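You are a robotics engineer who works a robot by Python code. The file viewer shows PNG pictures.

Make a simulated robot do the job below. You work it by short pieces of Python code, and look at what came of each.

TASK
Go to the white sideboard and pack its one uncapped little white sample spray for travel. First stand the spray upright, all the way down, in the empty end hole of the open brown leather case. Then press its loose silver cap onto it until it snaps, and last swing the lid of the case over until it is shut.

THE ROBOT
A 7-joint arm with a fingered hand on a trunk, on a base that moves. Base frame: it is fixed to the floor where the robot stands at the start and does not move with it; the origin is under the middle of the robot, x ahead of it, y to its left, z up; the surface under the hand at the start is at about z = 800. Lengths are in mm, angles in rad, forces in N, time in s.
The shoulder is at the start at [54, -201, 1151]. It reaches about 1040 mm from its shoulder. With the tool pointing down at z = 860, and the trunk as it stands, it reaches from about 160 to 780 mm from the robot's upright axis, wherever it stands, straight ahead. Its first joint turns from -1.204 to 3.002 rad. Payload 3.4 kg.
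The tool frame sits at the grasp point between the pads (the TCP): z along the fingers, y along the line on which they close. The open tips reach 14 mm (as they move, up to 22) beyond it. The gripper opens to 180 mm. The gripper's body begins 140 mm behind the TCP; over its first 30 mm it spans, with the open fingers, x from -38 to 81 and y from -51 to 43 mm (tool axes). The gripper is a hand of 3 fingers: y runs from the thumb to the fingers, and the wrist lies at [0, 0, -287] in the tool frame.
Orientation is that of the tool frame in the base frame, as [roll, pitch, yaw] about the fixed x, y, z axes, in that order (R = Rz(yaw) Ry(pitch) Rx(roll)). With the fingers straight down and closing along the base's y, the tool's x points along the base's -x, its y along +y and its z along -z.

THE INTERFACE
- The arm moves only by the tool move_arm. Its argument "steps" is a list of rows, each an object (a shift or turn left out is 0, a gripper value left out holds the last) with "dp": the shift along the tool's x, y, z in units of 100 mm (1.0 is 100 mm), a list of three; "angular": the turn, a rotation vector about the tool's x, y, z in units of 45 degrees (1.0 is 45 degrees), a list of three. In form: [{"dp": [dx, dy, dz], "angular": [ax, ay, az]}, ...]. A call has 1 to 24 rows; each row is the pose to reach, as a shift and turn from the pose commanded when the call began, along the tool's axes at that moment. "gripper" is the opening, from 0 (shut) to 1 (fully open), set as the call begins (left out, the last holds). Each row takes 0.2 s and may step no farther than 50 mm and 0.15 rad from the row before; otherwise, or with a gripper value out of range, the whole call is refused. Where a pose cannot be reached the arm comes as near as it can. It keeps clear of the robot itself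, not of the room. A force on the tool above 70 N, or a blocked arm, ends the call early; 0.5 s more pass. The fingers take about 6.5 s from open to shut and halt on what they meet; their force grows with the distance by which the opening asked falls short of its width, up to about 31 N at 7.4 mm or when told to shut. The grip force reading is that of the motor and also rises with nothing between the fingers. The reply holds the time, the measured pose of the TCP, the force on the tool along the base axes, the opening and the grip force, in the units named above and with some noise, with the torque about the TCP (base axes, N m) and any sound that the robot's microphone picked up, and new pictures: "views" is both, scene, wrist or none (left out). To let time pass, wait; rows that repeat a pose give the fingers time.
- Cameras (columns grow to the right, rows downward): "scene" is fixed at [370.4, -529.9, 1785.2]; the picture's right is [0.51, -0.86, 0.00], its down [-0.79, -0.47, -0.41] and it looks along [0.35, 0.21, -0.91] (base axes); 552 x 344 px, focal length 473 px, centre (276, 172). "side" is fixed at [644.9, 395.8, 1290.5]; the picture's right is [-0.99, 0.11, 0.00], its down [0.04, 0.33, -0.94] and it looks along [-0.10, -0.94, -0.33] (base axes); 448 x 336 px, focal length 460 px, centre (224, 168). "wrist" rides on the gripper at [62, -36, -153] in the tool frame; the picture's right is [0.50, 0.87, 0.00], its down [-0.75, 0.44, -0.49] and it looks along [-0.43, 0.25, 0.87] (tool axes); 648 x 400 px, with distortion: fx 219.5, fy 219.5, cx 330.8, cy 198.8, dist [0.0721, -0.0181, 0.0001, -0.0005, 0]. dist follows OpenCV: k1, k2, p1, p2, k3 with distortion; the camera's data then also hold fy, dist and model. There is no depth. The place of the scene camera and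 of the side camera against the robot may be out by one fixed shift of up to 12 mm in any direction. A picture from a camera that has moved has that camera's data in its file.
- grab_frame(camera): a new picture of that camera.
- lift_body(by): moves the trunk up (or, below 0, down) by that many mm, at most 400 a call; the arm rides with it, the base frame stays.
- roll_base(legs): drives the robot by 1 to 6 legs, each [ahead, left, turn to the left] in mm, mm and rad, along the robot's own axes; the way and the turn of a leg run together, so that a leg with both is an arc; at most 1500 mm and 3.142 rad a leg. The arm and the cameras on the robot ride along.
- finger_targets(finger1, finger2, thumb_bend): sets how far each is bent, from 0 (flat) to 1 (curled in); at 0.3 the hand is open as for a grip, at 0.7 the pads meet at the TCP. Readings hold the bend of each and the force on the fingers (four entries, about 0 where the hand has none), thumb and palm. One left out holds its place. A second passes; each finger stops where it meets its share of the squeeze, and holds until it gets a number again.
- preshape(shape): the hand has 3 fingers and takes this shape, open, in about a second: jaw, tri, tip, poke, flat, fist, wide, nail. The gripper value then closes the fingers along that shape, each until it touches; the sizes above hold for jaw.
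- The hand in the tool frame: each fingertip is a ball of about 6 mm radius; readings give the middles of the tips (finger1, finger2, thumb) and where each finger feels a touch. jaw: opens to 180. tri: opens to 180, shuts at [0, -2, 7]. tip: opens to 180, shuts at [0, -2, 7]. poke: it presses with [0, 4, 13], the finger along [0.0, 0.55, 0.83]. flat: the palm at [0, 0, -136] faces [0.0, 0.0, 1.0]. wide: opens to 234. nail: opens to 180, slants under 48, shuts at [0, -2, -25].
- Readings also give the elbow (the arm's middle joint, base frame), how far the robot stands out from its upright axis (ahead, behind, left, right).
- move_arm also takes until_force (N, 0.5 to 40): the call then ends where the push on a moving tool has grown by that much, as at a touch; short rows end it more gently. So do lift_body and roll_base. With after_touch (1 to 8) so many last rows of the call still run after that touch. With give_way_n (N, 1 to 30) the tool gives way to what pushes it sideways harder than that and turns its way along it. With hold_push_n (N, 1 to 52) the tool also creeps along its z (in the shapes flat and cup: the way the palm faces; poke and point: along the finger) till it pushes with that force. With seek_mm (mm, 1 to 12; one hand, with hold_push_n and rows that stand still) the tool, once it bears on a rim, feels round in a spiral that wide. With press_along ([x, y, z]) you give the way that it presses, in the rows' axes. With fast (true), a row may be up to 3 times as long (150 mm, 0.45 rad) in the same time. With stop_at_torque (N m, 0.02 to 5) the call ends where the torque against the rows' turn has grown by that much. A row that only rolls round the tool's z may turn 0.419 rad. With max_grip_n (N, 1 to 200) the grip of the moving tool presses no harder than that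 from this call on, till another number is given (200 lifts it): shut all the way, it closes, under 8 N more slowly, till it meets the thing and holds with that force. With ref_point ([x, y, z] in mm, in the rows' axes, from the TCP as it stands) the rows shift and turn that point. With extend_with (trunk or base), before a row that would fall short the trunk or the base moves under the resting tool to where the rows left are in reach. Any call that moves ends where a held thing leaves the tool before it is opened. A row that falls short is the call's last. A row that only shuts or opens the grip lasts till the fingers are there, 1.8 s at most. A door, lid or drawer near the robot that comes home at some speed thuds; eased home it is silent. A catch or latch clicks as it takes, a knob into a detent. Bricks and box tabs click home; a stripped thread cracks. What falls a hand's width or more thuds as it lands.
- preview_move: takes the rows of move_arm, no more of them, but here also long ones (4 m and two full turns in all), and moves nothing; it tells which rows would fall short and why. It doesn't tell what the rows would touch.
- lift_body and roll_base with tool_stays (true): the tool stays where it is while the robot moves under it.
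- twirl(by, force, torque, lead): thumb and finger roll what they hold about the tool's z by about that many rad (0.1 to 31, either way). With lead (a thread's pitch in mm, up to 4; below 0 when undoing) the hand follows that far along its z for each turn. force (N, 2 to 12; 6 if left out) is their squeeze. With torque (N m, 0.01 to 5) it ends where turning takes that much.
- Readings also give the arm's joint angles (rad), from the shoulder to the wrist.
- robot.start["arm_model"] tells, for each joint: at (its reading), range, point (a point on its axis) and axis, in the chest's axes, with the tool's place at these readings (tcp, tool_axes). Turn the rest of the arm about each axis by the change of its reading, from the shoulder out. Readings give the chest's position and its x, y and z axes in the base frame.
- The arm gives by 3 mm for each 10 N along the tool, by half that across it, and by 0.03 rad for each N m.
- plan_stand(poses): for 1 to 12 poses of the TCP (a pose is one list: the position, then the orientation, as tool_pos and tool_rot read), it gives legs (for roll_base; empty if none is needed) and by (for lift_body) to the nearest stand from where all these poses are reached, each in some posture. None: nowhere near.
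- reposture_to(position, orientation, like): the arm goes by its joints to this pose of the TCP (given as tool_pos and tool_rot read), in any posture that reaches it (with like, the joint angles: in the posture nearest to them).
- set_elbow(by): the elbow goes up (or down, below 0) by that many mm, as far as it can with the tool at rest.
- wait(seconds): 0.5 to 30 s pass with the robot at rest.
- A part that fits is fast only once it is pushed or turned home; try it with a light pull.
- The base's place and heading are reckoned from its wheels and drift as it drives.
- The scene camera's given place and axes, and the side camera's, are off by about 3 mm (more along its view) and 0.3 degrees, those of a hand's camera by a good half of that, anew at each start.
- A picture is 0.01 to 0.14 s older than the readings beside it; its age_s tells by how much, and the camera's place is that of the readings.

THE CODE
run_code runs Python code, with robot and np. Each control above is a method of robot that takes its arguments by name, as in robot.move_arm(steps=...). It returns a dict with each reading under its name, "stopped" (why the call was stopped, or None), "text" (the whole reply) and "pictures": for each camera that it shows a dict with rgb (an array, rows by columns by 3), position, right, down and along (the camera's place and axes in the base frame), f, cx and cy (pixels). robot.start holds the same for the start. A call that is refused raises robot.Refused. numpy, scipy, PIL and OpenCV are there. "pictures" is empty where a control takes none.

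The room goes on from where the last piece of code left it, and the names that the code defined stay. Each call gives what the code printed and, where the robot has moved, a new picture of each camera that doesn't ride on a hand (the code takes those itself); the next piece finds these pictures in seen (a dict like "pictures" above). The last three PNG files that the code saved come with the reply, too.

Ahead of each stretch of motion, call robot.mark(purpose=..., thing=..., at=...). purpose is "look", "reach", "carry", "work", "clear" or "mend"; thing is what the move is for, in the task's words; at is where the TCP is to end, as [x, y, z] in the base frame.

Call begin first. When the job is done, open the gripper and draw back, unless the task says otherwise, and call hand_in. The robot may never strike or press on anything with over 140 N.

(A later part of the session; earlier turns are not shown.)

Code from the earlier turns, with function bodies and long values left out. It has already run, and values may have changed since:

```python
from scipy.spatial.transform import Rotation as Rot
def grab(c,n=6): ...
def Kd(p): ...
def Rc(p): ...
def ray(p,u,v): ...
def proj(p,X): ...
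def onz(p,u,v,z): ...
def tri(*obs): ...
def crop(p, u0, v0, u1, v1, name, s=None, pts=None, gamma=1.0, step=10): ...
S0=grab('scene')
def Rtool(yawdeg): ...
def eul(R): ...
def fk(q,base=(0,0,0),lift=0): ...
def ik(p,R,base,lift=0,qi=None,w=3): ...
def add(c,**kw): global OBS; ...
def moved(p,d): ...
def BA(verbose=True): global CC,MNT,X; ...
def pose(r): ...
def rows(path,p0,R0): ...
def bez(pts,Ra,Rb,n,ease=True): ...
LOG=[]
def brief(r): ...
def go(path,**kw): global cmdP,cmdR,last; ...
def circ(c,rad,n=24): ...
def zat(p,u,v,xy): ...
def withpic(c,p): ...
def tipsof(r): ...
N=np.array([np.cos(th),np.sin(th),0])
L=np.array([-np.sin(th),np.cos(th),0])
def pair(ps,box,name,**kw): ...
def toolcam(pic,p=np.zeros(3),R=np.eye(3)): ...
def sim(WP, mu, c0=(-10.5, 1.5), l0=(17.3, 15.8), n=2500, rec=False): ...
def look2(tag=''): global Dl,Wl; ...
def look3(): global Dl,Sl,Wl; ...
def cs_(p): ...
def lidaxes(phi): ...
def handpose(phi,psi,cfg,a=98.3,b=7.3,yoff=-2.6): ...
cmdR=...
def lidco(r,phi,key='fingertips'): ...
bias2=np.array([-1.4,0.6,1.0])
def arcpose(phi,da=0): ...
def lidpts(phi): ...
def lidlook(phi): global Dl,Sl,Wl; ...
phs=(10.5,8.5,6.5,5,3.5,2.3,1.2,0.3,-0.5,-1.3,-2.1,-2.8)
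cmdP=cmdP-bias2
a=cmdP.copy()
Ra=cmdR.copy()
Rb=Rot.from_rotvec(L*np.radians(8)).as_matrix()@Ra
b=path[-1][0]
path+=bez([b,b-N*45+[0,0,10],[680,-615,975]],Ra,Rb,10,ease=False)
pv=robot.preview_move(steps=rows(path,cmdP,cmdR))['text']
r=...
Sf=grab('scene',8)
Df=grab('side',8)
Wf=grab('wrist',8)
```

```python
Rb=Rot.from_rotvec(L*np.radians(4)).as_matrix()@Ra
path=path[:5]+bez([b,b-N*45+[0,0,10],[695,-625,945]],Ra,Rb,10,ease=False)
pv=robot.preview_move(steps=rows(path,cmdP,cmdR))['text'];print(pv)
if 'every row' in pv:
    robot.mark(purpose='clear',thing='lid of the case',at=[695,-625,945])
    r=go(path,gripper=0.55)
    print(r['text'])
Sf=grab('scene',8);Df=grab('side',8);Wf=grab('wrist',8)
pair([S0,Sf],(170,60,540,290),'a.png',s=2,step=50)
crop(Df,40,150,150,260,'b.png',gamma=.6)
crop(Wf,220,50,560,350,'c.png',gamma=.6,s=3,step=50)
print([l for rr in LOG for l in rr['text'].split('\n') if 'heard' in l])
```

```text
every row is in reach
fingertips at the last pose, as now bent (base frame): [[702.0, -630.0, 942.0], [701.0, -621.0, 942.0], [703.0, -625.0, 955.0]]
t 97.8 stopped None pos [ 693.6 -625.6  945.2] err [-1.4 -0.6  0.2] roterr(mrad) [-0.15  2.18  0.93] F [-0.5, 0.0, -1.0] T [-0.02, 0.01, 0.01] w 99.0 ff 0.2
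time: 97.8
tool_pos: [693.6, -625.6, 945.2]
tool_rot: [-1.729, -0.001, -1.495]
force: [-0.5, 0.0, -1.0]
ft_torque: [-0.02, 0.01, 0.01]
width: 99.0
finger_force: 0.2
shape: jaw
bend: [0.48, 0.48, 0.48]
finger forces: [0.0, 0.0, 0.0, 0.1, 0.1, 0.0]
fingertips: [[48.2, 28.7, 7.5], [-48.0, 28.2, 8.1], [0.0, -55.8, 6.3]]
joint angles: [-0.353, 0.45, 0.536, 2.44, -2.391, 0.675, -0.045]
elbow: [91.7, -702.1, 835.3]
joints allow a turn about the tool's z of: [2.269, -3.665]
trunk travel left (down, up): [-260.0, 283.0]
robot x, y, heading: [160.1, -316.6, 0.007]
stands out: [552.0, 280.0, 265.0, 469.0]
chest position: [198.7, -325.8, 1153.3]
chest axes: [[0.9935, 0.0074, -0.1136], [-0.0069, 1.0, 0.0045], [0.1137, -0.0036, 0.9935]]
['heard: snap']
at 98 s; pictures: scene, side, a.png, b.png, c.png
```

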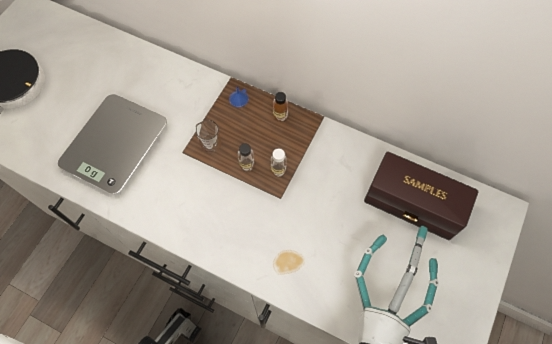

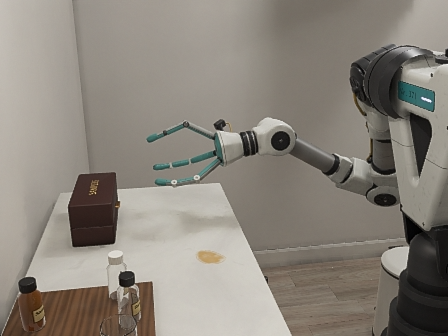

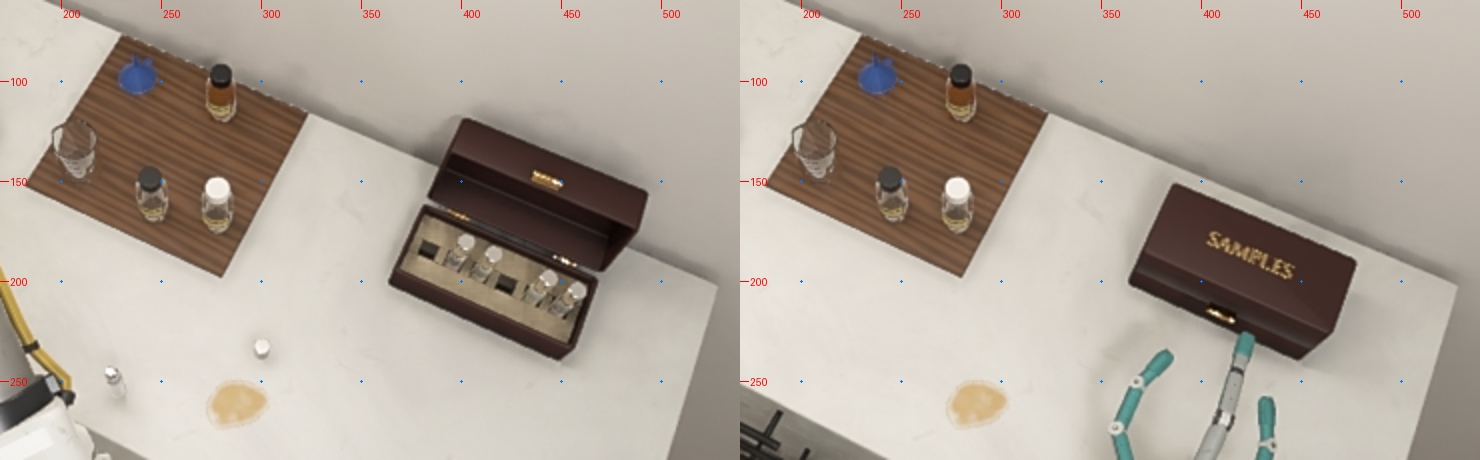

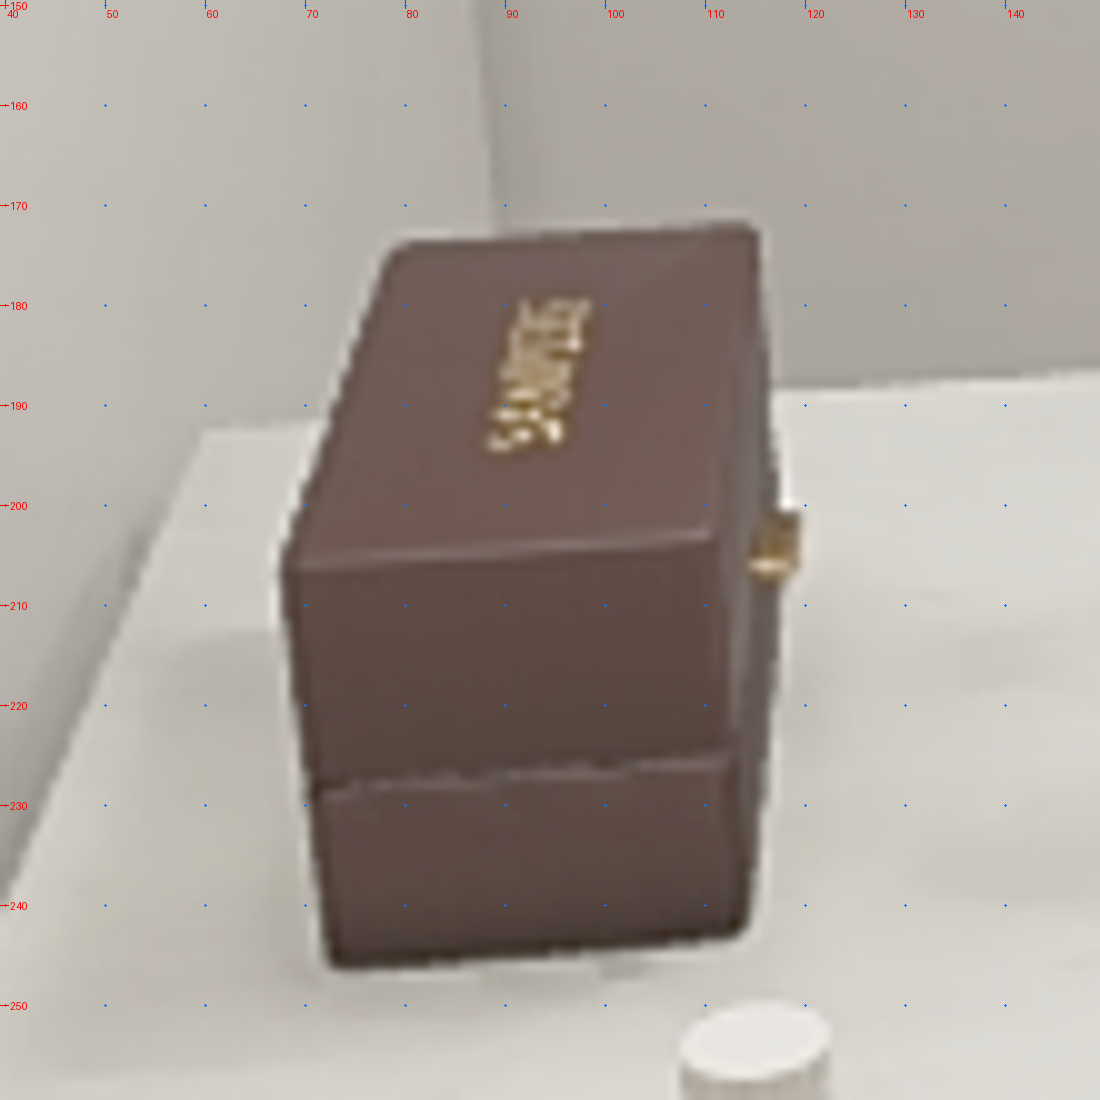

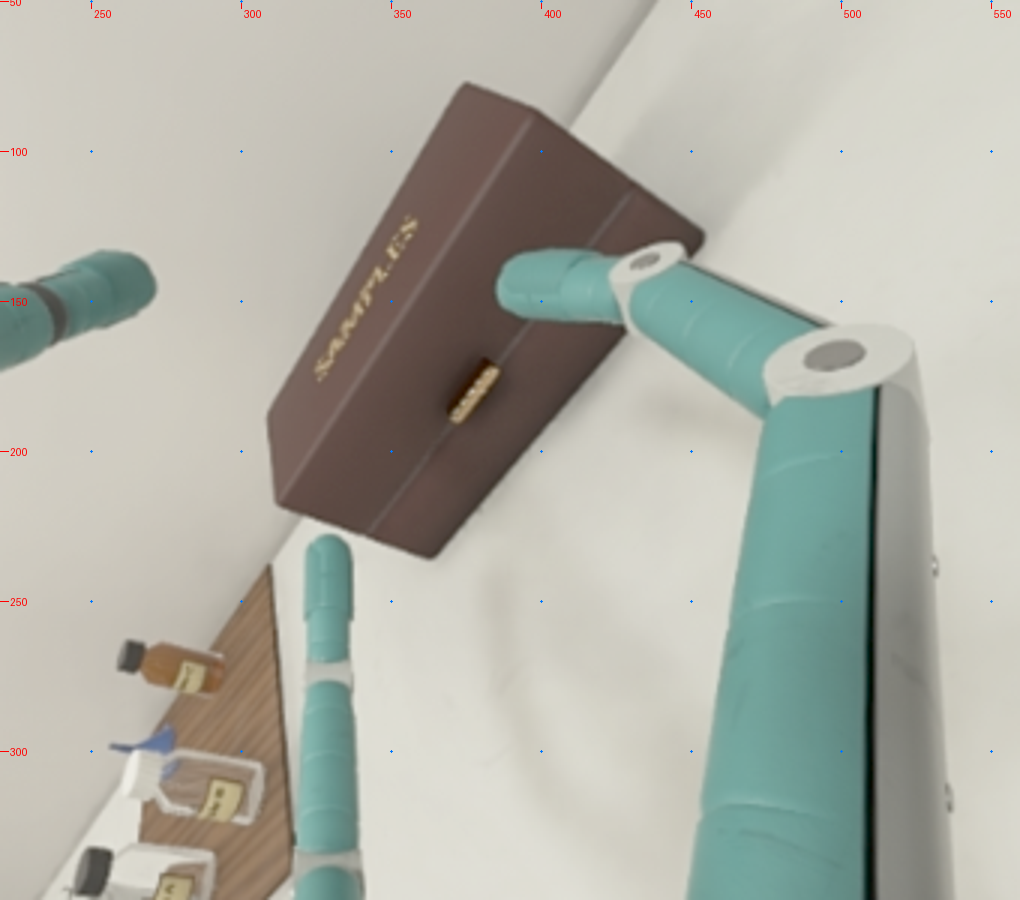

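Request:
hand_in()

```text
Handed in.
```

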